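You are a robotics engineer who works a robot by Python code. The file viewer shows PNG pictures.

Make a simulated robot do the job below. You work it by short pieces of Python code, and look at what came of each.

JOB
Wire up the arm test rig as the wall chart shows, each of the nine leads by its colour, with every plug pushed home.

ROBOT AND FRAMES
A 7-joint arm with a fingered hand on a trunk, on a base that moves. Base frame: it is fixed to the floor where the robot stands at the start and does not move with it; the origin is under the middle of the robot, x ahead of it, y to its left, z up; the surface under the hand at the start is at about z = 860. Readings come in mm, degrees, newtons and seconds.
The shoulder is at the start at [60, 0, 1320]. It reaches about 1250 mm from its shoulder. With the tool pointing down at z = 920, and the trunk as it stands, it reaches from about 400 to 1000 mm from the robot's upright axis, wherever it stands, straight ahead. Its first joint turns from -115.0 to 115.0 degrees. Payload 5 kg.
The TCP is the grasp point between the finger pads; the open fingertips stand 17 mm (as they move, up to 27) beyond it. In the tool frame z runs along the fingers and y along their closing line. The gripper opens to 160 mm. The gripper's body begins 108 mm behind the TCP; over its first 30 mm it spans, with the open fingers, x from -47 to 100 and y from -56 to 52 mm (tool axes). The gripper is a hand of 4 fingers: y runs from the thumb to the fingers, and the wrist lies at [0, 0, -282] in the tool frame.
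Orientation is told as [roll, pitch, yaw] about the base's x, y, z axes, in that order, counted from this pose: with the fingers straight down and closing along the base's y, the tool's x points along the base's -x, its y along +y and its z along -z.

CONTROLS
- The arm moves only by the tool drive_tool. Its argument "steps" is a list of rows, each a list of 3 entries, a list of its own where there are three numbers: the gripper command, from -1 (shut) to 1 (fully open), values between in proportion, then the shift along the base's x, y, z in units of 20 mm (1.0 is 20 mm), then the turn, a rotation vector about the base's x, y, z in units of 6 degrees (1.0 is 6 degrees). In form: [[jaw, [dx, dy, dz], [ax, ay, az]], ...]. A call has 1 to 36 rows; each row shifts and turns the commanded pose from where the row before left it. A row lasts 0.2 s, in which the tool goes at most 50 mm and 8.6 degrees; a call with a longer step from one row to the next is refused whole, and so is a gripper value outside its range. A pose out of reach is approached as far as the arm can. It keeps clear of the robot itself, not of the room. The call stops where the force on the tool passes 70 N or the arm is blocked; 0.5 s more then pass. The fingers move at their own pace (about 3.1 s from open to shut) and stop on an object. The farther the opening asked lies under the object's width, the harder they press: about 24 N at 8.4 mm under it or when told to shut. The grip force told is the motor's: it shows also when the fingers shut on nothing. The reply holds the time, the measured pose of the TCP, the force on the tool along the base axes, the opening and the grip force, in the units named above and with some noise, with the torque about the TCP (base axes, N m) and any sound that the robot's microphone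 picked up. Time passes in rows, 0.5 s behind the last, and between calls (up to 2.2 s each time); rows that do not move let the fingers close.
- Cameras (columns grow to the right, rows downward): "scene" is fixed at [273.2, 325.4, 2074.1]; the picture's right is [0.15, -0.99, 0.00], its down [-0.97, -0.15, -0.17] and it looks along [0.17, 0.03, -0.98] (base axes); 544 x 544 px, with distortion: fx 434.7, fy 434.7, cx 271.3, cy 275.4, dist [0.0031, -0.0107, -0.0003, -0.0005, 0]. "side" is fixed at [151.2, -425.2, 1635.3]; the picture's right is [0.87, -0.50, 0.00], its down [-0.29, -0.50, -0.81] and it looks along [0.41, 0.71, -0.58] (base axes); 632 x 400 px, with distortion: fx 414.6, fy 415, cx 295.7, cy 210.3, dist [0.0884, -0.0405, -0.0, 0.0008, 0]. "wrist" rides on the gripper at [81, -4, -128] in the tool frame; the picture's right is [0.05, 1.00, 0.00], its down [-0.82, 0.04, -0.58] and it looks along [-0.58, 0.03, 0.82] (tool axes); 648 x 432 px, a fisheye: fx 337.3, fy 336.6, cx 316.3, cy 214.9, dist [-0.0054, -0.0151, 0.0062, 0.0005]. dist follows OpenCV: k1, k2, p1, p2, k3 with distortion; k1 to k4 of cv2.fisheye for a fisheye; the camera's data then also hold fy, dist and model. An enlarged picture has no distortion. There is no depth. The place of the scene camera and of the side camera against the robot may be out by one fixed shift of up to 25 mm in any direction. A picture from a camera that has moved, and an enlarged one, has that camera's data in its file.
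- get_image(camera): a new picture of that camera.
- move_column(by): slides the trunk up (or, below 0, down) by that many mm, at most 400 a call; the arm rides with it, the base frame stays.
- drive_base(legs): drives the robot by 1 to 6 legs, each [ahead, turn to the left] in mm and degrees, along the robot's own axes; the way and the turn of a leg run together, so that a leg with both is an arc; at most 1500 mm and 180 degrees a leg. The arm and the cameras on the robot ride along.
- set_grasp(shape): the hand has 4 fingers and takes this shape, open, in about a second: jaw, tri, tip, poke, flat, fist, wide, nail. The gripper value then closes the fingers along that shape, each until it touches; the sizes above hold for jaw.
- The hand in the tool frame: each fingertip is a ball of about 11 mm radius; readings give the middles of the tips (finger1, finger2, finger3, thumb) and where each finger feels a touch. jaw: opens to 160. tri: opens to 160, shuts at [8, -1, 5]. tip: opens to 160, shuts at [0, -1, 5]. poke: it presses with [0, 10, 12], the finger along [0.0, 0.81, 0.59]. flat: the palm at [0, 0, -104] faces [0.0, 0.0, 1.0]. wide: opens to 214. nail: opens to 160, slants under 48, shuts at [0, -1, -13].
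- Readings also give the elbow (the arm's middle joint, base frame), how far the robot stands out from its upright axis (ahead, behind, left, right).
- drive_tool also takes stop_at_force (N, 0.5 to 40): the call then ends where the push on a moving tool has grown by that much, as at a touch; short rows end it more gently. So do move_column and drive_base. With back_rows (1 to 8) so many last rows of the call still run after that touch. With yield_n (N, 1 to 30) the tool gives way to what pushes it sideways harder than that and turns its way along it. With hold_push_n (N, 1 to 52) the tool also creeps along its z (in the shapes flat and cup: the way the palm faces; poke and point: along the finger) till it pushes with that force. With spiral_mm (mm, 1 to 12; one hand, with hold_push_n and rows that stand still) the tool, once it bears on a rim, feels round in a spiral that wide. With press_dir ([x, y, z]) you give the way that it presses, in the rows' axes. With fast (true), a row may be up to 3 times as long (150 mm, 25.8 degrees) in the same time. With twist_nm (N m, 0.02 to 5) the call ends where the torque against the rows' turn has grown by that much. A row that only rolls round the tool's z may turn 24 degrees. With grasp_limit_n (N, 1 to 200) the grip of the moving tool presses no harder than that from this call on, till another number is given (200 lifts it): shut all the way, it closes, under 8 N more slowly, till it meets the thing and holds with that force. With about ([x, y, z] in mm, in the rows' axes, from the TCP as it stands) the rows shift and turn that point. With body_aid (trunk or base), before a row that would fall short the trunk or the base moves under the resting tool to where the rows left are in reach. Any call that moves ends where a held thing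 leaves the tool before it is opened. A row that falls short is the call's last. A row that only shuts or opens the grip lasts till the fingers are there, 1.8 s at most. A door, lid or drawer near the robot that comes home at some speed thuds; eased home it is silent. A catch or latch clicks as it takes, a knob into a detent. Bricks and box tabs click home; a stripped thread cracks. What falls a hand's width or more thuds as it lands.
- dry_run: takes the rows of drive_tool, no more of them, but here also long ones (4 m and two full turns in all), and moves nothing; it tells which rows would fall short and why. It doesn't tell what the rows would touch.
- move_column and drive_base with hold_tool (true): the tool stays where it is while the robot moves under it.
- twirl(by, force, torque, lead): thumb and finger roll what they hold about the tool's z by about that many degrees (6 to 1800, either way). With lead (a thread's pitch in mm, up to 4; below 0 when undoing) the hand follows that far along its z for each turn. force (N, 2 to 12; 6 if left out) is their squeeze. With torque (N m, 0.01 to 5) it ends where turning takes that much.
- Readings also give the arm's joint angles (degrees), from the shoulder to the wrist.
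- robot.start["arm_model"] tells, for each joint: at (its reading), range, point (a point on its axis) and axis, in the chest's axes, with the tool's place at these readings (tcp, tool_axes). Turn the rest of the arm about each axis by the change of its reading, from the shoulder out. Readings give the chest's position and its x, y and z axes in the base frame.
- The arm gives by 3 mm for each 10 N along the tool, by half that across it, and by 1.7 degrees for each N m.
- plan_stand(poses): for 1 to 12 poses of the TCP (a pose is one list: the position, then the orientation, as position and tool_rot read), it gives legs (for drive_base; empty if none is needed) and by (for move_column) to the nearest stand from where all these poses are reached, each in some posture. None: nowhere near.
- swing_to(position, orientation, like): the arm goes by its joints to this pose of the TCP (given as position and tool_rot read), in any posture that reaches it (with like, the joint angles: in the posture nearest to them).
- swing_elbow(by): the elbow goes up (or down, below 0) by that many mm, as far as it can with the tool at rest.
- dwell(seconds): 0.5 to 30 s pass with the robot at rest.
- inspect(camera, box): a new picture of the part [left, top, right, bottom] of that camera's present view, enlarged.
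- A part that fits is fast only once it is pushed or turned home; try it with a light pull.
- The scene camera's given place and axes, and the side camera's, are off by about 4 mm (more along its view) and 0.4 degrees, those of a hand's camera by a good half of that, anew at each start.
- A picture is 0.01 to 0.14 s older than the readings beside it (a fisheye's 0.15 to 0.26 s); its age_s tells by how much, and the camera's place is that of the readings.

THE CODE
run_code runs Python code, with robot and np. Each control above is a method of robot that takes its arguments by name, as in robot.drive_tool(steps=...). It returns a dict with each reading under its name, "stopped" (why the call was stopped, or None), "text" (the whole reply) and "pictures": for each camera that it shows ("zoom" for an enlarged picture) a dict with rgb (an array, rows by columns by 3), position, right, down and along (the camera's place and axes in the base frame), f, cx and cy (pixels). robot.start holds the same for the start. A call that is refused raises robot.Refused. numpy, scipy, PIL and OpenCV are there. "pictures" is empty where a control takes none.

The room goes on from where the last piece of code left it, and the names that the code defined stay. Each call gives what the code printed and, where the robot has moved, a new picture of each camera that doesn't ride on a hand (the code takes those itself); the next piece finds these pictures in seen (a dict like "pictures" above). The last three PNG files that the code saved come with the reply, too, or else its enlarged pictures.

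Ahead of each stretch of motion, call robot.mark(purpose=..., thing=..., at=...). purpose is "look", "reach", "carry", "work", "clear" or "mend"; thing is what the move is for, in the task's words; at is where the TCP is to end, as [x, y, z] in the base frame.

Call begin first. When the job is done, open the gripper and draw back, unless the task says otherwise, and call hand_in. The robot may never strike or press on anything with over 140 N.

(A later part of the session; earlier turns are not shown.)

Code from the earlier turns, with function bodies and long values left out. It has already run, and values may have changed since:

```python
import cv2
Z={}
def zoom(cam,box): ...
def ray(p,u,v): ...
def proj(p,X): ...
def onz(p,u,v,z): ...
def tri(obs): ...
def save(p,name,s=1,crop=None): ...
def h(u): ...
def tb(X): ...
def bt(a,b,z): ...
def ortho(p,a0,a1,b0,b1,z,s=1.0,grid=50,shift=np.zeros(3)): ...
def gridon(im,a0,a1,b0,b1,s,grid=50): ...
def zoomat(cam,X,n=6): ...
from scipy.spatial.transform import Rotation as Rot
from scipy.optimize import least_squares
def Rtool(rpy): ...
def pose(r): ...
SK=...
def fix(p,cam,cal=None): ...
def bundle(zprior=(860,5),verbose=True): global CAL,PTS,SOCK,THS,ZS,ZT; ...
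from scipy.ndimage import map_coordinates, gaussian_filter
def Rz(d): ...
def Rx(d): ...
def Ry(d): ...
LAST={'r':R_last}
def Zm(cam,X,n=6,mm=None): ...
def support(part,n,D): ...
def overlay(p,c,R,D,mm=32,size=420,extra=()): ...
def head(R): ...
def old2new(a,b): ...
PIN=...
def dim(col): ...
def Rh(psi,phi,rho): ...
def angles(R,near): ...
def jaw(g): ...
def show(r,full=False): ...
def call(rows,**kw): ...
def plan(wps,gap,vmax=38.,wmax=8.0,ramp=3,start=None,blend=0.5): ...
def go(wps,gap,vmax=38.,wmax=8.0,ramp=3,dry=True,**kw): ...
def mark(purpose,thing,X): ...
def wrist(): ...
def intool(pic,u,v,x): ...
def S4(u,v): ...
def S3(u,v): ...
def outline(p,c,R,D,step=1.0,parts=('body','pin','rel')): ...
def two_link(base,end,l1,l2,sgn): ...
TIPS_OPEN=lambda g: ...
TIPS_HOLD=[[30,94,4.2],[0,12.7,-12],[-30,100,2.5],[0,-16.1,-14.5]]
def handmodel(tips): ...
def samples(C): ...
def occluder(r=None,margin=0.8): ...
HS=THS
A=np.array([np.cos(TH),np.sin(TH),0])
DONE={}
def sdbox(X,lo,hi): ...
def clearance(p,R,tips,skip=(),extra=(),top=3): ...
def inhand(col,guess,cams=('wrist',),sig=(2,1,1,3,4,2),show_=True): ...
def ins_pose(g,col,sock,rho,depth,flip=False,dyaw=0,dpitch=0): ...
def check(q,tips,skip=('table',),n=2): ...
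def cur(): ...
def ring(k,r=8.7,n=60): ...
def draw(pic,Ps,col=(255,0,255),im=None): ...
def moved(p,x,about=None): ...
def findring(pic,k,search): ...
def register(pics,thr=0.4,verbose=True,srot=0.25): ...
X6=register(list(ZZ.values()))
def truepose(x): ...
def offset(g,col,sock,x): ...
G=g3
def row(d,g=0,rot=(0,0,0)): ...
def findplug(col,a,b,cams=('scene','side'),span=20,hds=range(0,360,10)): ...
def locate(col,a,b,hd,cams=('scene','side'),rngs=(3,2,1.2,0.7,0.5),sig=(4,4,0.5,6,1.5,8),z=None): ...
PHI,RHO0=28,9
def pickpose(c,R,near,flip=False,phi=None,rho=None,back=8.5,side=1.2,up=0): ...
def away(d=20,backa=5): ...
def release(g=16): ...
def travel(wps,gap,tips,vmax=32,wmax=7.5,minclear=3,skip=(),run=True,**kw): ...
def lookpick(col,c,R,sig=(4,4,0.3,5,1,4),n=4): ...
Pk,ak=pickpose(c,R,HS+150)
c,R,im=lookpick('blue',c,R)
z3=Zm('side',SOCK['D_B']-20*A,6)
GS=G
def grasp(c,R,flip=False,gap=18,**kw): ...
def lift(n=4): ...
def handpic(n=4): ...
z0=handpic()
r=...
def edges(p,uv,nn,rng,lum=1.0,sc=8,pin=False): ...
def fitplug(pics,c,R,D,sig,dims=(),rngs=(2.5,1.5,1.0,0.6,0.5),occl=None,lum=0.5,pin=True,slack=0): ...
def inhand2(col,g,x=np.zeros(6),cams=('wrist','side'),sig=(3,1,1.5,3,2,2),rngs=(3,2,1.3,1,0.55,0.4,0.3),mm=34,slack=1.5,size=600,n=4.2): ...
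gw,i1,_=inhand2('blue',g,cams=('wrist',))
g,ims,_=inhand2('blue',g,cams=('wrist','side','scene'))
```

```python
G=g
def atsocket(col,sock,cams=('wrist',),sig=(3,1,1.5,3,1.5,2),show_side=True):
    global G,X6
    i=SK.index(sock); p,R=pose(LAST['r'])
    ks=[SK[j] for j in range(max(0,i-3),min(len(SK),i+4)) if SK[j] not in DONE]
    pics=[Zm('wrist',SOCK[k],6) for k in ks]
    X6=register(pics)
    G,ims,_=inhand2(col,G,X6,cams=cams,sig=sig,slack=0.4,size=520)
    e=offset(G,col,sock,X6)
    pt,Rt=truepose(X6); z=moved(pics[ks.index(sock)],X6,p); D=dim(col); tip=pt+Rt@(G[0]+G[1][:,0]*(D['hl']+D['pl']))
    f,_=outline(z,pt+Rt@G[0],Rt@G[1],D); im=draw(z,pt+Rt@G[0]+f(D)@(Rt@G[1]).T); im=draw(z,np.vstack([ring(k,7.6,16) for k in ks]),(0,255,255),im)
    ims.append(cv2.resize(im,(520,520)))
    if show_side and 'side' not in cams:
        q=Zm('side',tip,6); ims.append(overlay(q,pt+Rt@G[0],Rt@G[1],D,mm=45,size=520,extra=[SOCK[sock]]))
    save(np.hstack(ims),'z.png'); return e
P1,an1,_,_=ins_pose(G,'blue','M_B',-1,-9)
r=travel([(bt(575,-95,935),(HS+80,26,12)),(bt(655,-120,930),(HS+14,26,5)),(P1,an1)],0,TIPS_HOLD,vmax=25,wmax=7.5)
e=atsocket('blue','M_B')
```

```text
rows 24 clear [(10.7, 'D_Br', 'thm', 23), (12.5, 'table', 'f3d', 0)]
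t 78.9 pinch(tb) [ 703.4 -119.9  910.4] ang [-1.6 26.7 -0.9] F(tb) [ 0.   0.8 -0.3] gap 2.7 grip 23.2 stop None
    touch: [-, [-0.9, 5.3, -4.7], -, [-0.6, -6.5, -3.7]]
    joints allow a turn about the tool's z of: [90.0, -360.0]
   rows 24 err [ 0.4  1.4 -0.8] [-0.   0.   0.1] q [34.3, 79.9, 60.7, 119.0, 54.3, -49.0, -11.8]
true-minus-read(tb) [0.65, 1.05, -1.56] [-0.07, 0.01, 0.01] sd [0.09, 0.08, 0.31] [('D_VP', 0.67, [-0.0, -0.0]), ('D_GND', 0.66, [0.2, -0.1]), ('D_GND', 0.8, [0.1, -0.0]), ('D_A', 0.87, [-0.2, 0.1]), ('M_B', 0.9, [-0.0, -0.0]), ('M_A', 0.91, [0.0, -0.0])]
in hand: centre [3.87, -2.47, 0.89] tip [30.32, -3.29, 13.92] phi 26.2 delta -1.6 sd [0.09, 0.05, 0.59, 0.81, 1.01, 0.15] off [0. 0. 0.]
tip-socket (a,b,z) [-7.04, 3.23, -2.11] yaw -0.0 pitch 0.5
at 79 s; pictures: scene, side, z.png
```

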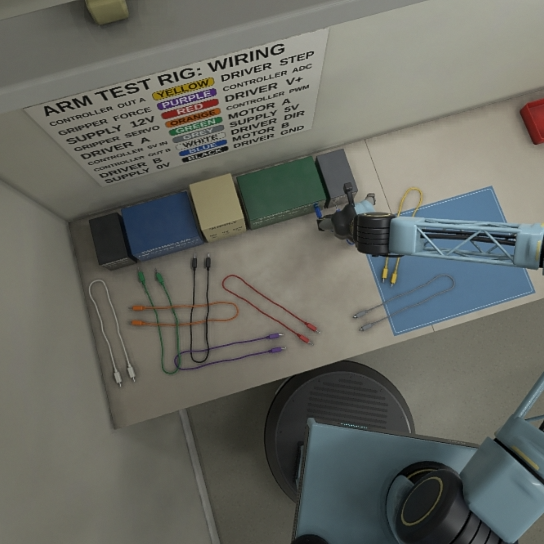

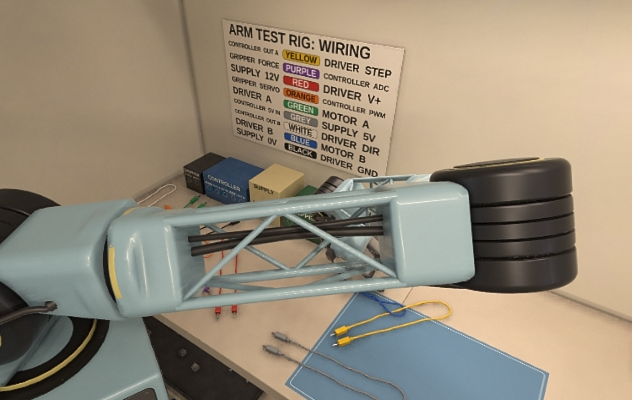

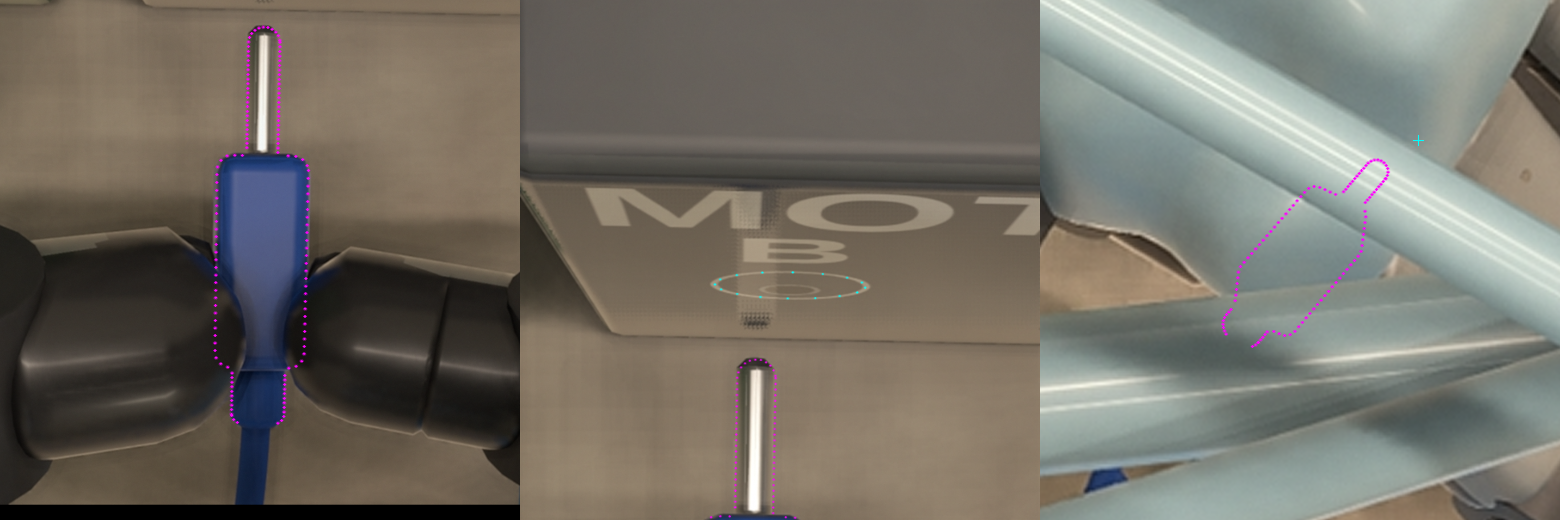

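```python
mark('work','blue lead plug into MOTOR B',ins_pose(G,'blue','M_B',-1,16)[3])
def nudge(e,to=-2.5,n=2):
    d=np.array([to-e[0],-e[1],-e[2]])
    r=call([row(d/n)]*n); show(r); return r
r=nudge(e); e=atsocket('blue','M_B',sig=(1,1,0.7,2,0.7,2),show_side=False)
```

```text
t 79.9 pinch(tb) [ 707.8 -123.5  912. ] ang [-1.6 26.7 -0.9] F(tb) [-0.4 -0.1 -0.4] gap 2.7 grip 24.2 stop None
    touch: [-, [-1.1, 4.7, -4.2], -, [-1.1, -7.9, -4.4]]
    joints allow a turn about the tool's z of: [100.0, -360.0]
true-minus-read(tb) [0.93, 1.47, -0.89] [-0.06, 0.0, 0.03] sd [0.1, 0.08, 0.33] [('D_VP', 0.57, [-0.2, 0.1]), ('D_GND', 0.55, [0.1, 0.0]), ('D_GND', 0.7, [0.4, -0.1]), ('D_A', 0.8, [-0.3, -0.1]), ('M_B', 0.85, [-0.2, -0.0]), ('M_A', 0.89, [0.2, 0.1])]
in hand: centre [3.48, -2.31, 0.71] tip [29.94, -3.15, 13.72] phi 26.2 delta -1.6 sd [0.09, 0.05, 0.48, 1.02, 0.64, 0.14] off [0. 0. 0.]
tip-socket (a,b,z) [-2.77, -0.0, 0.17] yaw 0.0 pitch 0.5
at 80 s; pictures: scene, side, z.png
```

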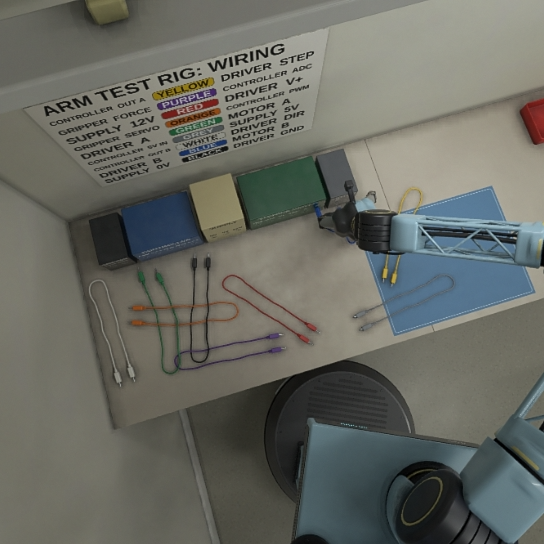

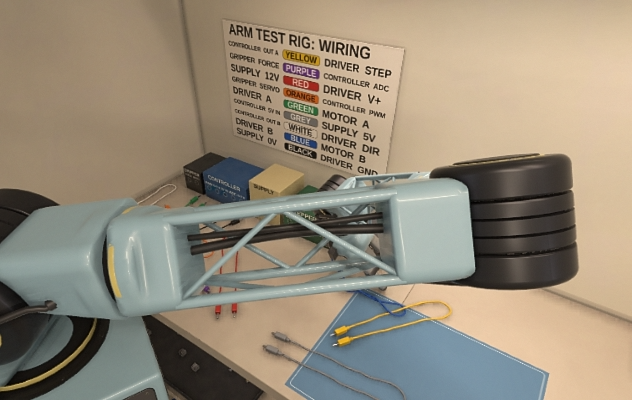

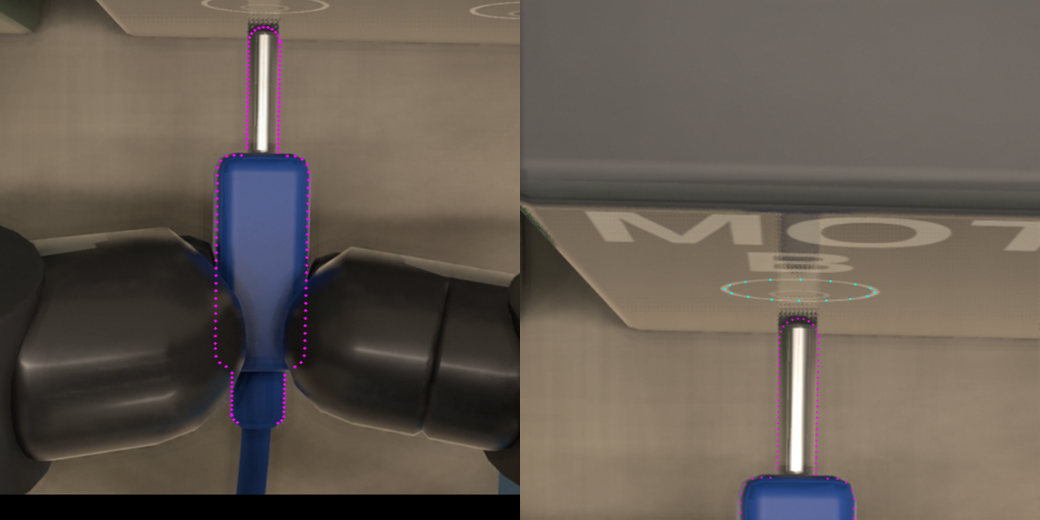

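```python
def push(col,e,over=6.0,fmax=16):
    pl=PIN[col][0]; a0=cur()[0]@A; d1=np.array([min(4.,pl*0.3)-e[0],-e[1],-e[2]])
    lat=np.array([0,d1[1],d1[2]]); k=max(2,int(np.ceil(d1[0]/2.5)))
    pre=max(1,int((-e[0]-1.5)/(d1[0]/k)))
    rows=[row(np.array([d1[0]/k,0,0])+(lat/pre if i<pre else 0)) for i in range(k)]
    r=call(rows,stop_at_force=4); show(r)
    dep=cur()[0]@A-a0+e[0]; print('   depth',round(dep,1))
    if r['stopped'] or tb(r['contact_force'])[0]<-3.5: return False
    rem=pl-(d1[0]+e[0])+over; k=int(np.ceil(rem/3))
    r=call([row((rem/k,0,0))]*k,stop_at_force=fmax); show(r); print('   depth',round(cur()[0]@A-a0+e[0],1))
    return 'snap' in r['text']
def pull(f=3.0):
    F=-tb(LAST['r']['contact_force'])[0]; a0=cur()[0]@A
    r=call([row((-1.5,0,0))]*7,stop_at_force=max(F,0)+f); show(r); print('   moved',round(cur()[0]@A-a0,1)); return r
ok=push('blue',e); print(ok)
z=handpic()
if ok: DONE['M_B']='blue'; pull()
save(np.hstack([z['rgb'],handpic()['rgb']]),'z.png')
```

```text
t 81.2 pinch(tb) [ 713.5 -123.8  912.6] ang [-1.6 26.7 -0.9] F(tb) [-0.2  0.7  0. ] gap 2.3 grip 24.2 stop None
    touch: [-, [-1.2, 5.6, -4.5], -, [-0.9, -7.3, -3.4]]
    joints allow a turn about the tool's z of: [100.0, -360.0]
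   depth 2.9
t 82.7 pinch(tb) [ 726.1 -123.6  913.9] ang [-1.6 26.6 -0.8] F(tb) [-15.5   2.3   3. ] gap 2.8 grip 24.0 stop None
    touch: [-, [-0.1, 5.3, -3.7], -, [-0.2, -7.0, -3.6]]
    joints allow a turn about the tool's z of: [100.0, -360.0]
    heard: snap
   depth 15.5
True
t 84.5 pinch(tb) [ 724.5 -123.8  913.7] ang [-1.6 26.8 -0.9] F(tb) [8.  2.1 2. ] gap 1.8 grip 23.8 stop None
    touch: [-, [-0.4, 4.8, -2.6], -, [1.2, -7.2, -2.2]]
    joints allow a turn about the tool's z of: [100.0, -360.0]
   moved -1.6
at 84 s; pictures: scene, side, z.png
```

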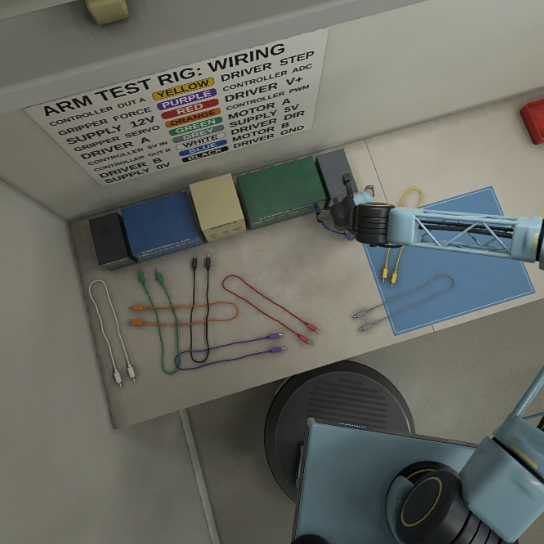

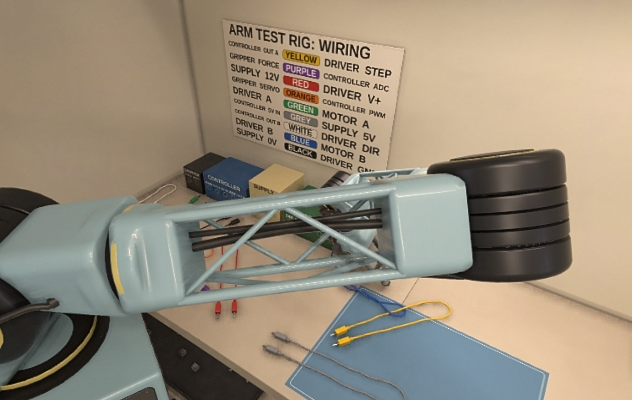

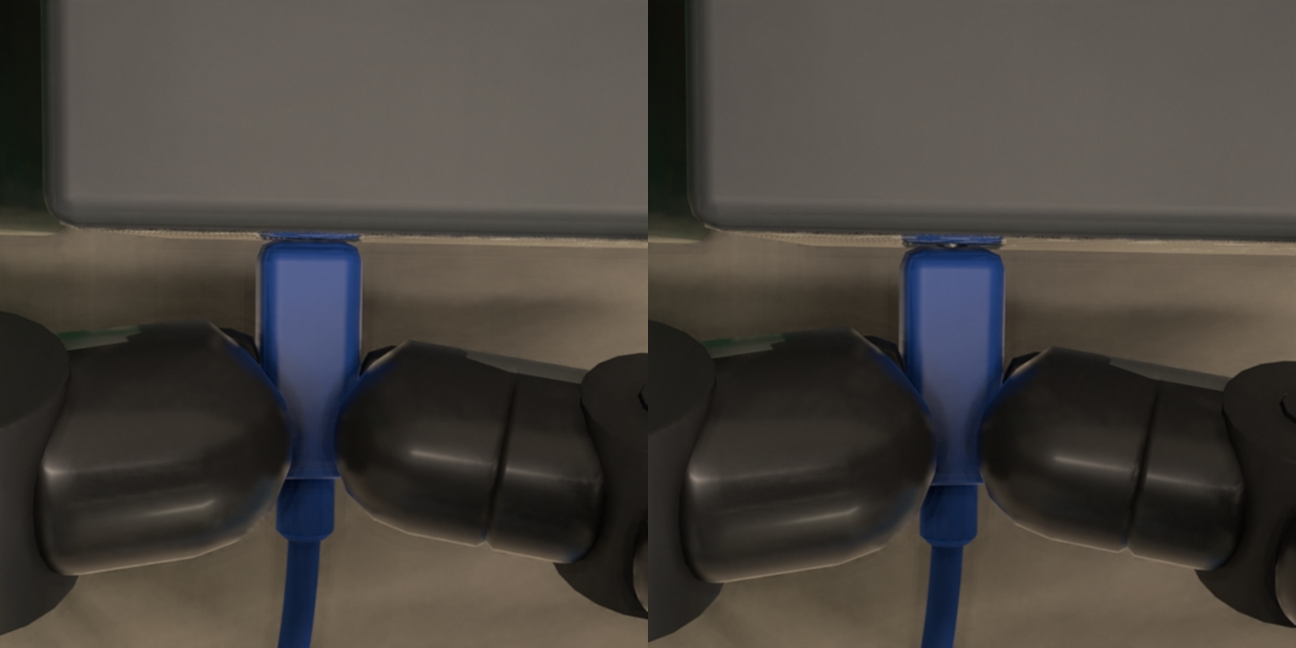

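```python
r=call([row((2.4,0,0))]*3); show(r); z=handpic()
zz=Zm('scene',bt(640,-270,860),3.5); z0=fix(Z['s3'],'scene')
i1=ortho(zz,480,760,-420,-100,ZT+2,2); i0=ortho(z0,480,760,-420,-100,ZT+2,2)
save(np.hstack([cv2.resize(z['rgb'],(560,560)),i0,i1]),'z.png')
```

```text
t 85.2 pinch(tb) [ 724.7 -123.8  913.7] ang [-1.8 26.6 -0.8] F(tb) [-11.3   3.1   2.1] gap 1.7 grip 24.1 stop None
    touch: [-, [0.1, 5.1, -2.7], -, [0.8, -6.6, -1.4]]
    joints allow a turn about the tool's z of: [100.0, -360.0]
at 85 s; pictures: scene, side, z.png
```

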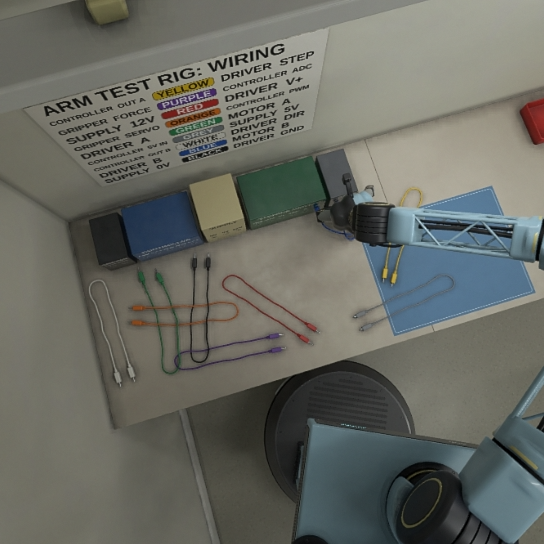

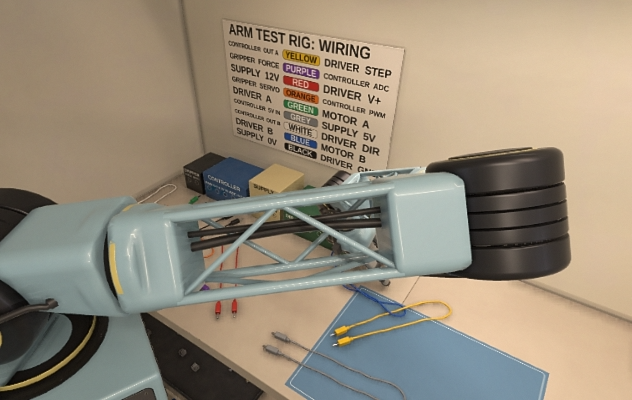

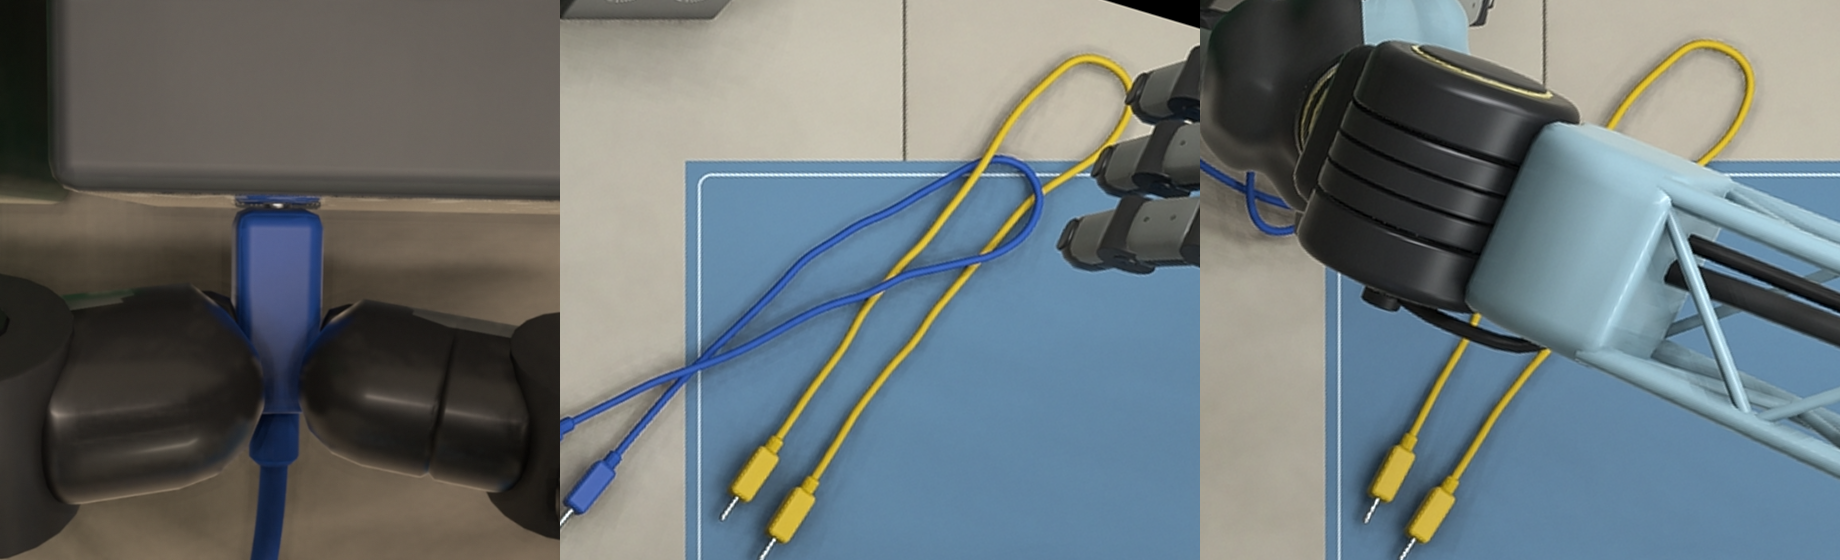

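```python
r=call([row((1.2,0,0))]*2); show(r); z=handpic(6)
za=Zm('wrist',SOCK['D_B']-8*A,6)
zs=Zm('scene',bt(540,380,860),3.2)
i1=gridon(ortho(zs,400,760,180,640,ZT+2,2.2),400,760,180,640,2.2)
save(np.hstack([z['rgb'],za['rgb']]),'z.png'); save(i1,'o.png')
```

```text
t 86.0 pinch(tb) [ 726.1 -122.8  913. ] ang [-1.8 26.5 -0.8] F(tb) [-16.8   2.2   4.2] gap 2.9 grip 23.6 stop None
    touch: [-, [0.6, 5.4, -3.0], -, [0.9, -7.0, -3.1]]
    joints allow a turn about the tool's z of: [100.0, -360.0]
at 86 s; pictures: scene, side, z.png, o.png
```

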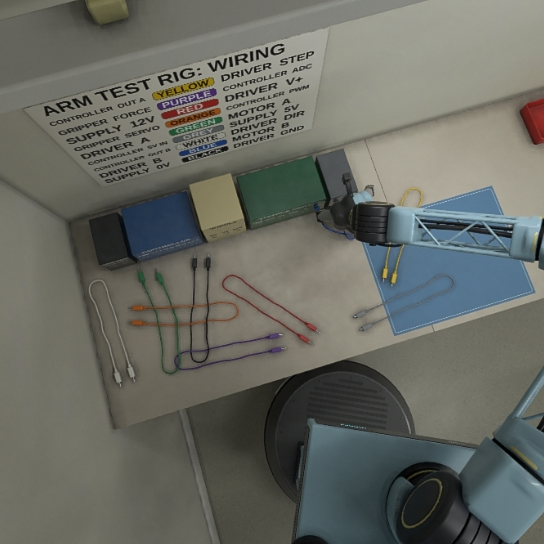

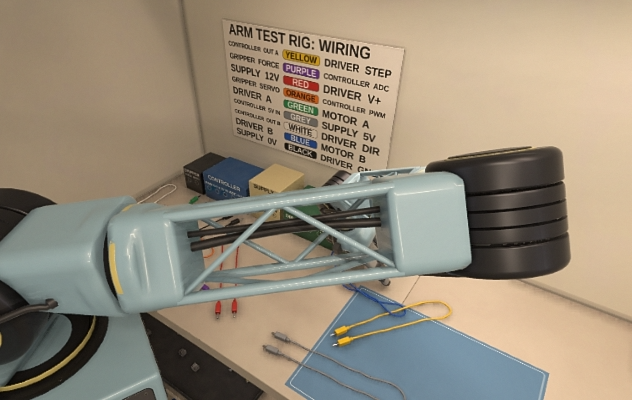

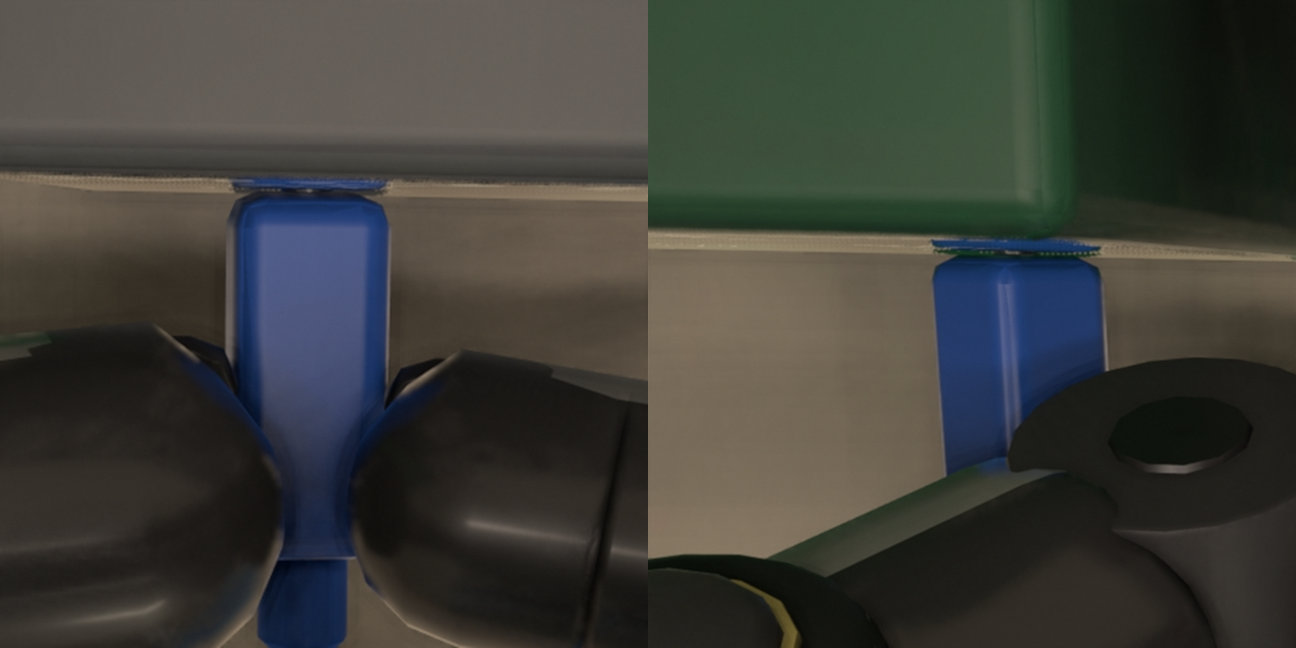

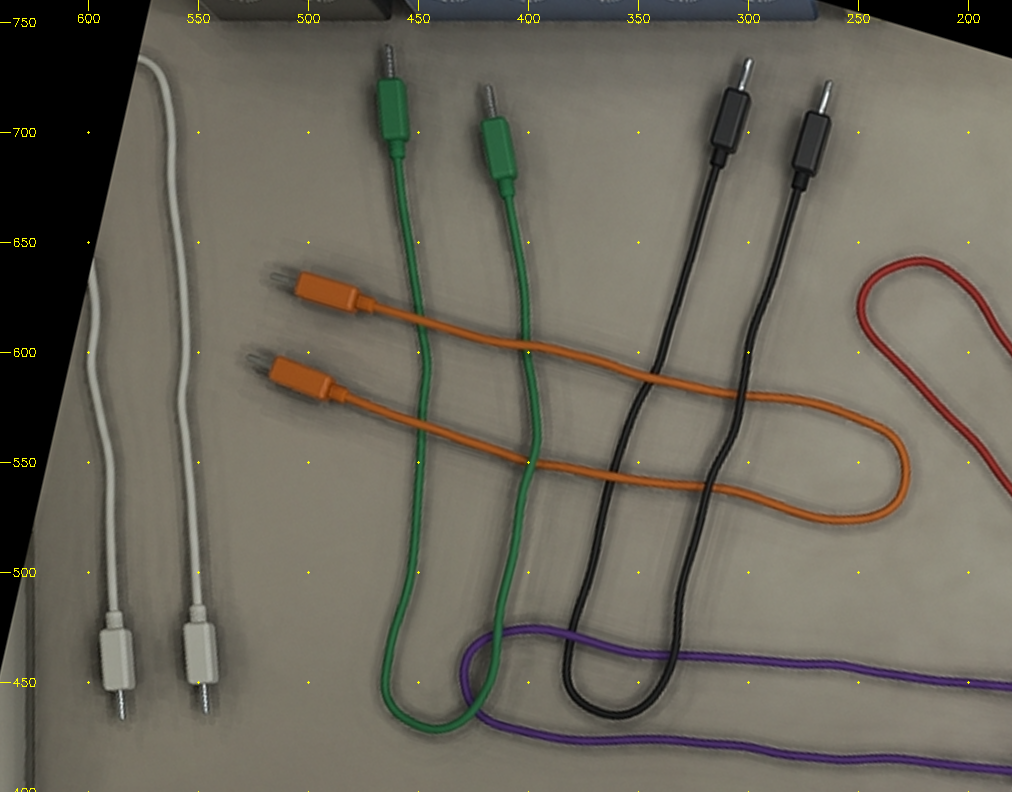

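```python
c,R,ims=locate('green',692,413,9,cams=('scene',))
Pk,ak=pickpose(c,R,HS+190,flip=True,rho=10); print(tb(Pk),ak)
mark('clear','blue lead plug in MOTOR B',away()[0])
r=call([row((-3,0,0))]*2+[[jaw(16),[0,0,0],[0,0,0]]],grasp_limit_n=200); show(r)
mark('reach','green lead, first plug',Pk)
wps=[away(22,4),(bt(640,-60,985),(HS+35,15,8)),(bt(600,200,1000),(HS+120,-8,10)),(bt(660,400,930),(ak[0]-6,-26,10)),(Pk+[0,0,18],ak)]
r=travel(wps,18,TIPS_OPEN(18),vmax=40,wmax=8,skip=('M_B',))
if r:
    print('elbow',tb(r['elbow']))
    c,R,im=lookpick('green',c,R); save(np.hstack([im,cv2.resize(wrist()['rgb'],(750,500))]),'z.png')
```

```text
green [691.  412.5 865.4] heading 10.4 pitch 0.6 roll 7.4 sd [0.22, 0.1, 0.5, 1.26, 1.31, 0.25]
[682.9 409.7 875.6] [215.7 -28.   10. ]
t 87.9 pinch(tb) [ 725.4 -123.1  911.6] ang [-1.7 26.7 -0.7] F(tb) [ 0.1  0.6 -0.3] gap 16.3 grip 0.1 stop None
    joints allow a turn about the tool's z of: [100.0, -360.0]
rows 28 clear [(14.4, 'D_B', 'thm', 0), (18.9, 'table', 'thd', 27)]
t 94.0 pinch(tb) [684.4 409.  894. ] ang [190.1 -27.8   9.7] F(tb) [-0.3 -0.2  0.5] gap 17.6 grip 0.1 stop None
    joints allow a turn about the tool's z of: [160.0, -200.0]
   rows 28 err [ 1.5 -0.8  0.5] [-0.3  0.2 -0.3] q [-23.6, 75.0, 50.8, 103.3, 58.2, -43.4, -156.1]
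elbow [ 543.    -6.9 1425.2]
wrist fit [690.  410.6 865. ] heading 10.8 roll 5.5 shift [-1.1 -1.8 -0.3]
at 94 s; pictures: scene, side, z.png
```

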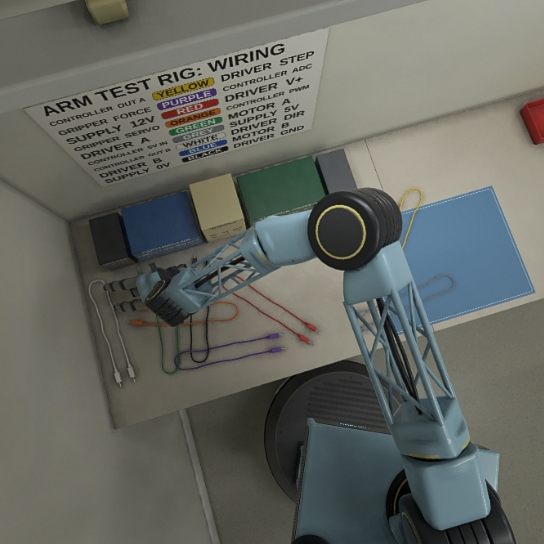

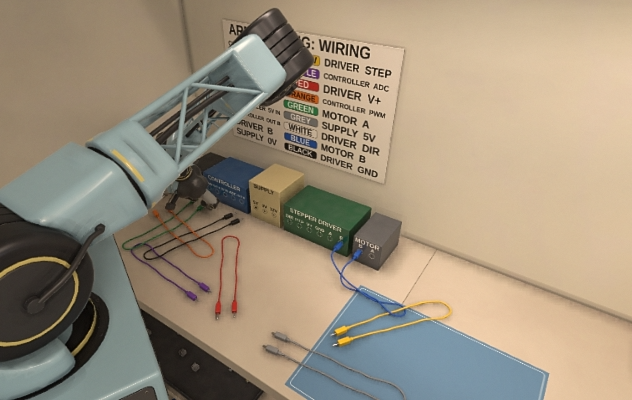

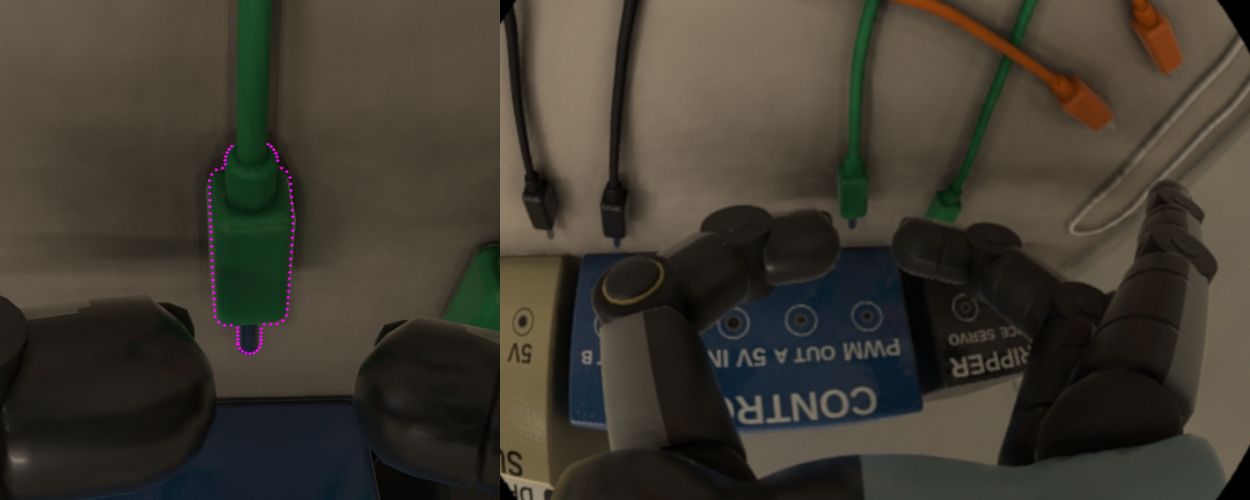

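```python
pics=[Zm('wrist',SOCK[k],6) for k in ('S_5V','C_5VIN','C_OUTA','C_PWM','G_SERVO')]; X6=register(pics)
r=grasp(c,R,flip=True,rho=10); z0=handpic()
if r:
    mark('carry','green lead plug to MOTOR A',SOCK['M_A']-25*A)
    r=lift()
    GM=(np.array([-3,-1.5,1.]),Rh(180,-26,0).T)
    G,ims,pics=inhand2('green',GM,cams=('wrist','side'),sig=(3,1.5,1.5,3,2,2))
    save(np.hstack([cv2.resize(z0['rgb'],(600,600))]+ims),'z.png')
```

```text
true-minus-read(tb) [-0.64, 1.48, 1.02] [-0.27, 0.02, 0.16] sd [0.17, 0.25, 0.33] [('S_5V', 0.76, [0.0, 0.1]), ('C_5VIN', 0.64, [-0.2, -0.3]), ('C_OUTA', 0.83, [0.3, 0.1]), ('C_PWM', 0.8, [-0.4, 0.0]), ('G_SERVO', 0.77, [0.2, -0.1])]
t 96.2 pinch(tb) [680.6 408.7 876.1] ang [190.6 -27.9  10.2] F(tb) [ 0.3 -0.   1.7] gap 17.6 grip 0.2 stop stopped in row 8: the force on the tool changed by as much as was asked; the commanded pose now lies on the row's line, as far along as the tool got
    touch: [-, -, -, [7.7, -22.3, -2.8]]
    joints allow a turn about the tool's z of: [140.0, -200.0]
    stopped in row 8: the force on the tool changed by as much as was asked; the commanded pose now lies on the row's line, as far along as the tool got
t 98.0 pinch(tb) [679.7 408.5 875.7] ang [190.5 -28.   10.4] F(tb) [-0.  -1.   3.3] gap 7.3 grip 4.6 stop None
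    mean force: [0.26, -0.14, 3.65]
    touch: [[36.1, 101.2, 2.8], [1.5, 5.2, -9.2], -, [5.1, -10.2, -5.2]]
    joints allow a turn about the tool's z of: [140.0, -200.0]
[[30.0, 104.6, 0.2], [0.0, 13.0, -12.0], [-29.4, 101.9, 1.0], [-0.3, -16.5, -13.5]]
t 99.7 pinch(tb) [678.5 407.6 889.9] ang [190.8 -28.1  10.4] F(tb) [0.3 0.5 0.1] gap 4.0 grip 10.7 stop None
    touch: [-, [1.4, 3.4, -2.3], -, [0.7, -7.9, -2.6]]
    joints allow a turn about the tool's z of: [150.0, -200.0]
[[30.8, 94.3, 5.5], [-0.4, 12.7, -12.0], [-30.0, 92.9, 5.0], [-0.1, -16.1, -13.9]]
in hand: centre [-4.27, -0.99, 1.86] tip [-31.79, -1.82, 12.44] phi 21.0 delta -1.6 sd [0.99, 0.07, 0.63, 1.36, 0.63, 0.24] off [ 0.9 -0.9 -0.2]
at 100 s; pictures: scene, side, z.png
```

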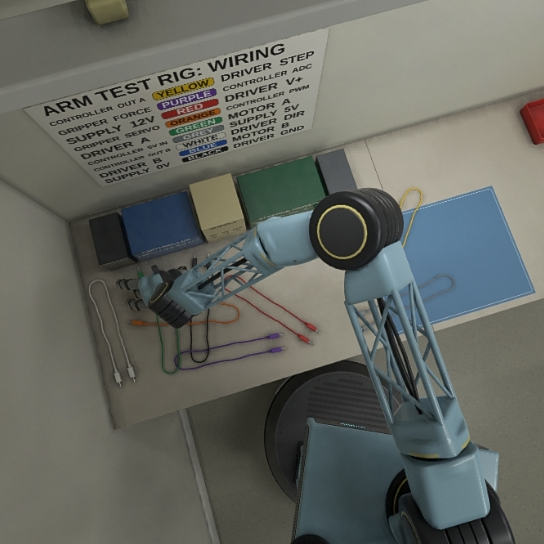

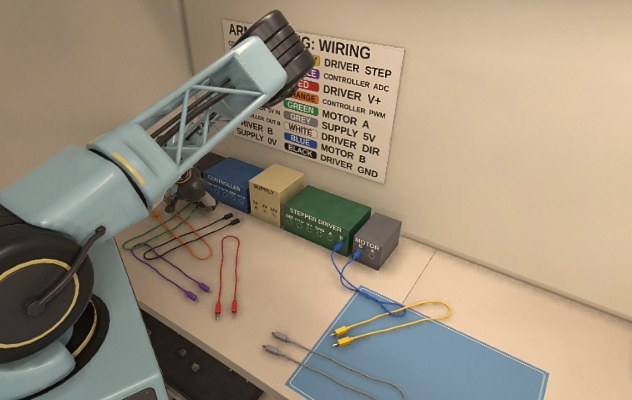

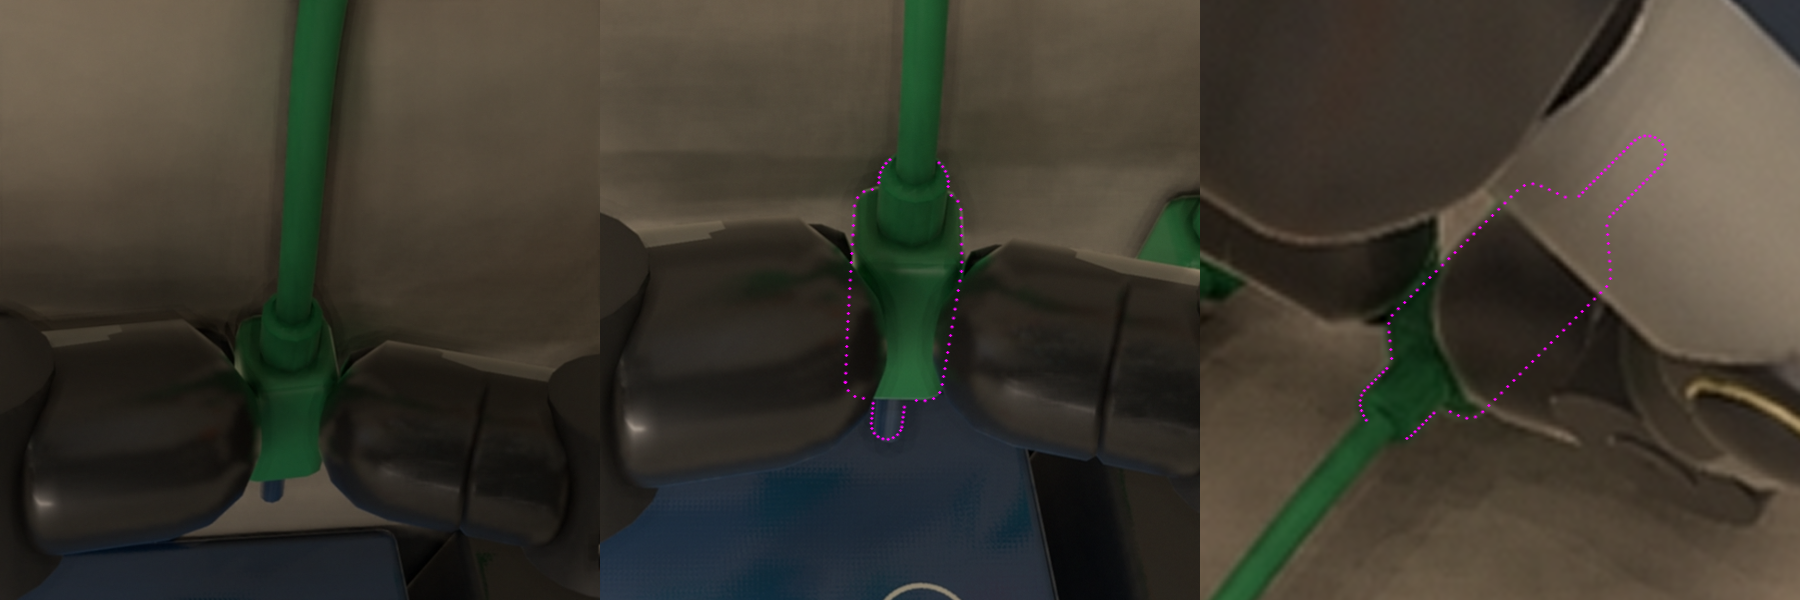

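```python
P0,a0=cur()
wps=[(bt(630,425,ZT+140),(a0[0],-26,10)),(bt(520,465,ZT+250),(a0[0]-10,-22,10)),(bt(420,480,ZT+320),(a0[0]-20,-20,10))]
r=travel(wps,0,TIPS_HOLD,vmax=26,wmax=6)
print(tb(r['elbow']))
zs=zoom('scene',[70,230,270,430]); z2=zoom('side',[90,120,300,320])
save(np.hstack([zs['rgb'],cv2.resize(z2['rgb'],(868,544))]),'z.png'); save(wrist(),'w.png')
```

```text
rows 18 clear [(16.5, 'table', 'f1d', 0), (30.8, 'wall', 'f1d', 17)]
t 103.9 pinch(tb) [ 421.4  483.1 1178.2] ang [170.7 -20.4  10. ] F(tb) [ 0.1 -0.6 -0.6] gap 3.9 grip 10.8 stop None
    touch: [-, [0.5, 4.4, -2.4], -, [0.7, -7.9, -3.0]]
    joints allow a turn about the tool's z of: [320.0, -30.0]
   rows 18 err [ 1.4  3.1 -1.4] [-0.1 -0.4  0. ] q [-32.0, 47.9, 72.9, 119.3, 98.4, -62.7, -136.7]
[ 427.7   60.4 1644.7]
at 104 s; pictures: scene, side, z.png, w.png
```

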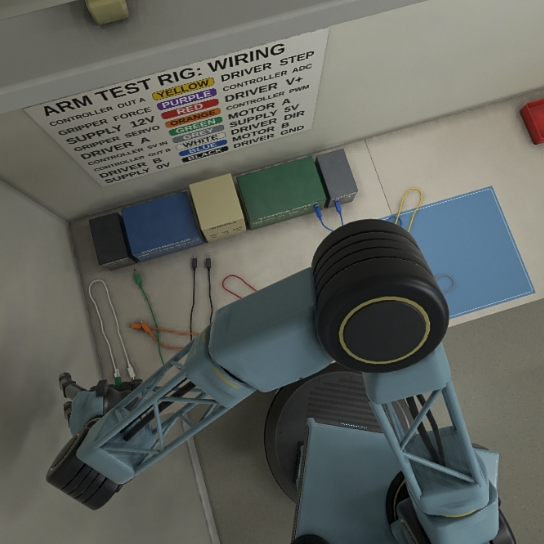

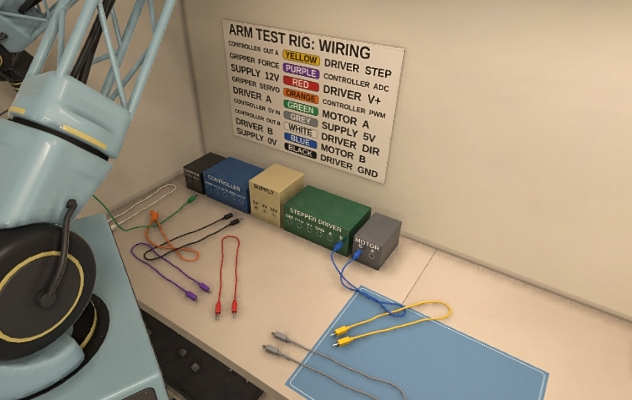

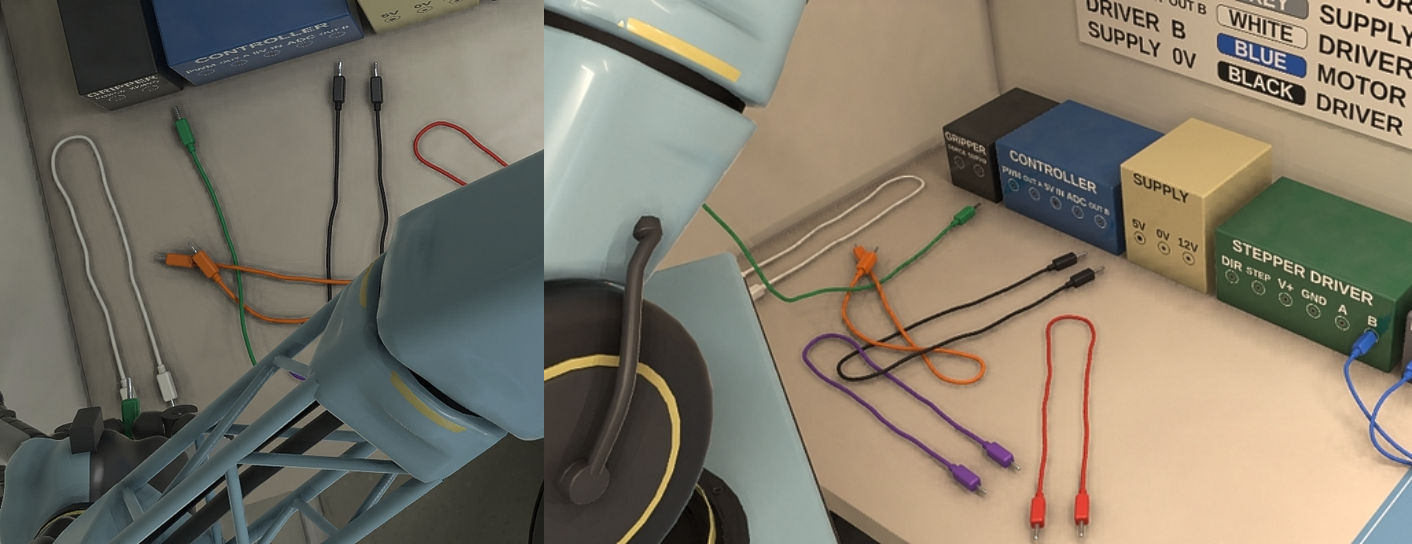

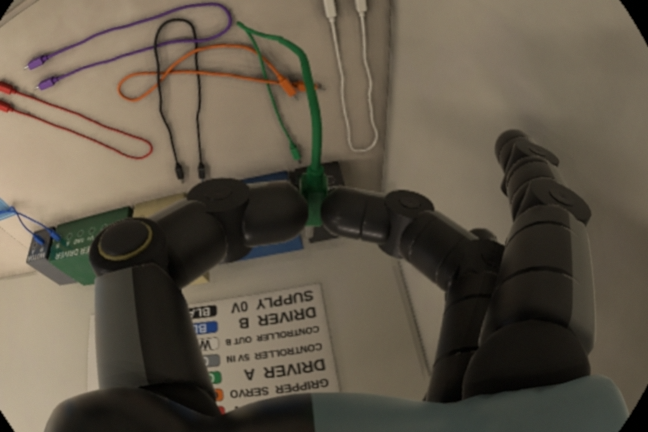

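```python
a=Zm('scene',bt(560,450,862),6); b=Zm('side',bt(560,450,862),6); w=Zm('wrist',bt(560,450,862),5)
save(np.hstack([cv2.resize(a['rgb'],(648,648)),cv2.resize(b['rgb'],(1034,648))[:,200:850],w['rgb']]),'z.png')
```

```text
at 104 s; pictures: z.png
```

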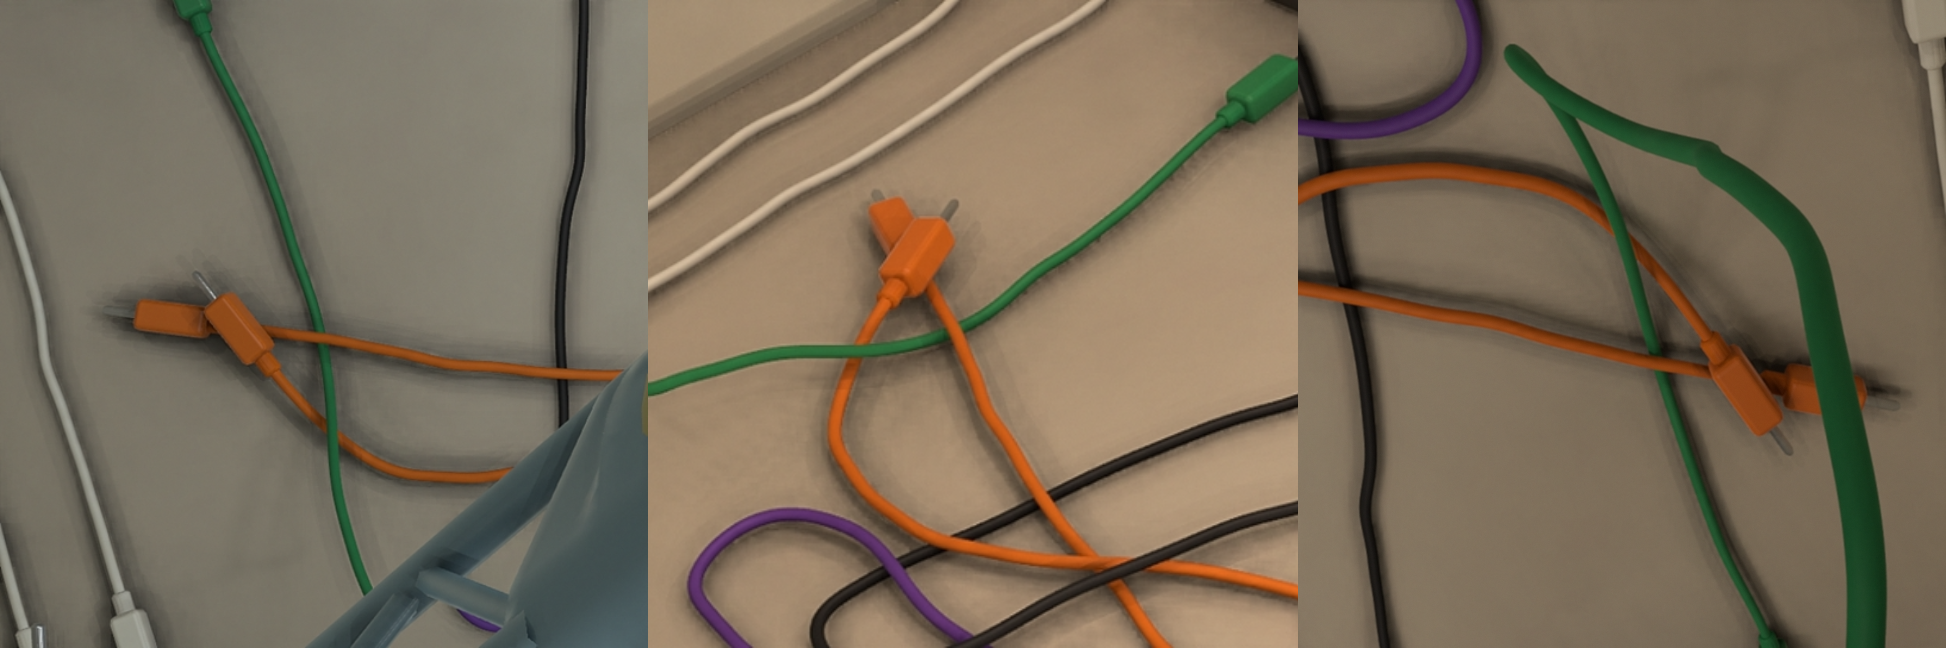

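```python
P0,a0=cur()
wps=[(bt(455,460,ZT+470),(a0[0]+2,-20,10)),(bt(490,380,ZT+625),(a0[0]+6,-20,10))]
r=travel(wps,0,TIPS_HOLD,vmax=26,wmax=6)
print(tb(r['elbow']))
zs=zoom('scene',[70,230,270,430]); z2=zoom('side',[90,120,300,320])
save(np.hstack([zs['rgb'],cv2.resize(z2['rgb'],(868,544))]),'z.png'); save(wrist(),'w.png')
```

```text
rows 16 clear [(28.3, 'wall', 'f1d', 0), (29.9, 'wall', 'f1d', 1)]
t 107.7 pinch(tb) [ 491.4  377.7 1486. ] ang [177.1 -19.7  10.1] F(tb) [-0.4 -0.1 -0.6] gap 3.4 grip 10.2 stop None
    touch: [-, [0.5, 4.6, -1.2], -, [0.9, -8.6, -1.8]]
    joints allow a turn about the tool's z of: [360.0, 0.0]
   rows 16 err [ 1.4 -2.3  1.5] [0.4 0.3 0.1] q [-2.7, 45.4, 110.1, 105.3, 117.3, -85.1, -172.6]
[ 389.8 -121.4 1679.5]
at 110 s; pictures: scene, side, z.png, w.png
```

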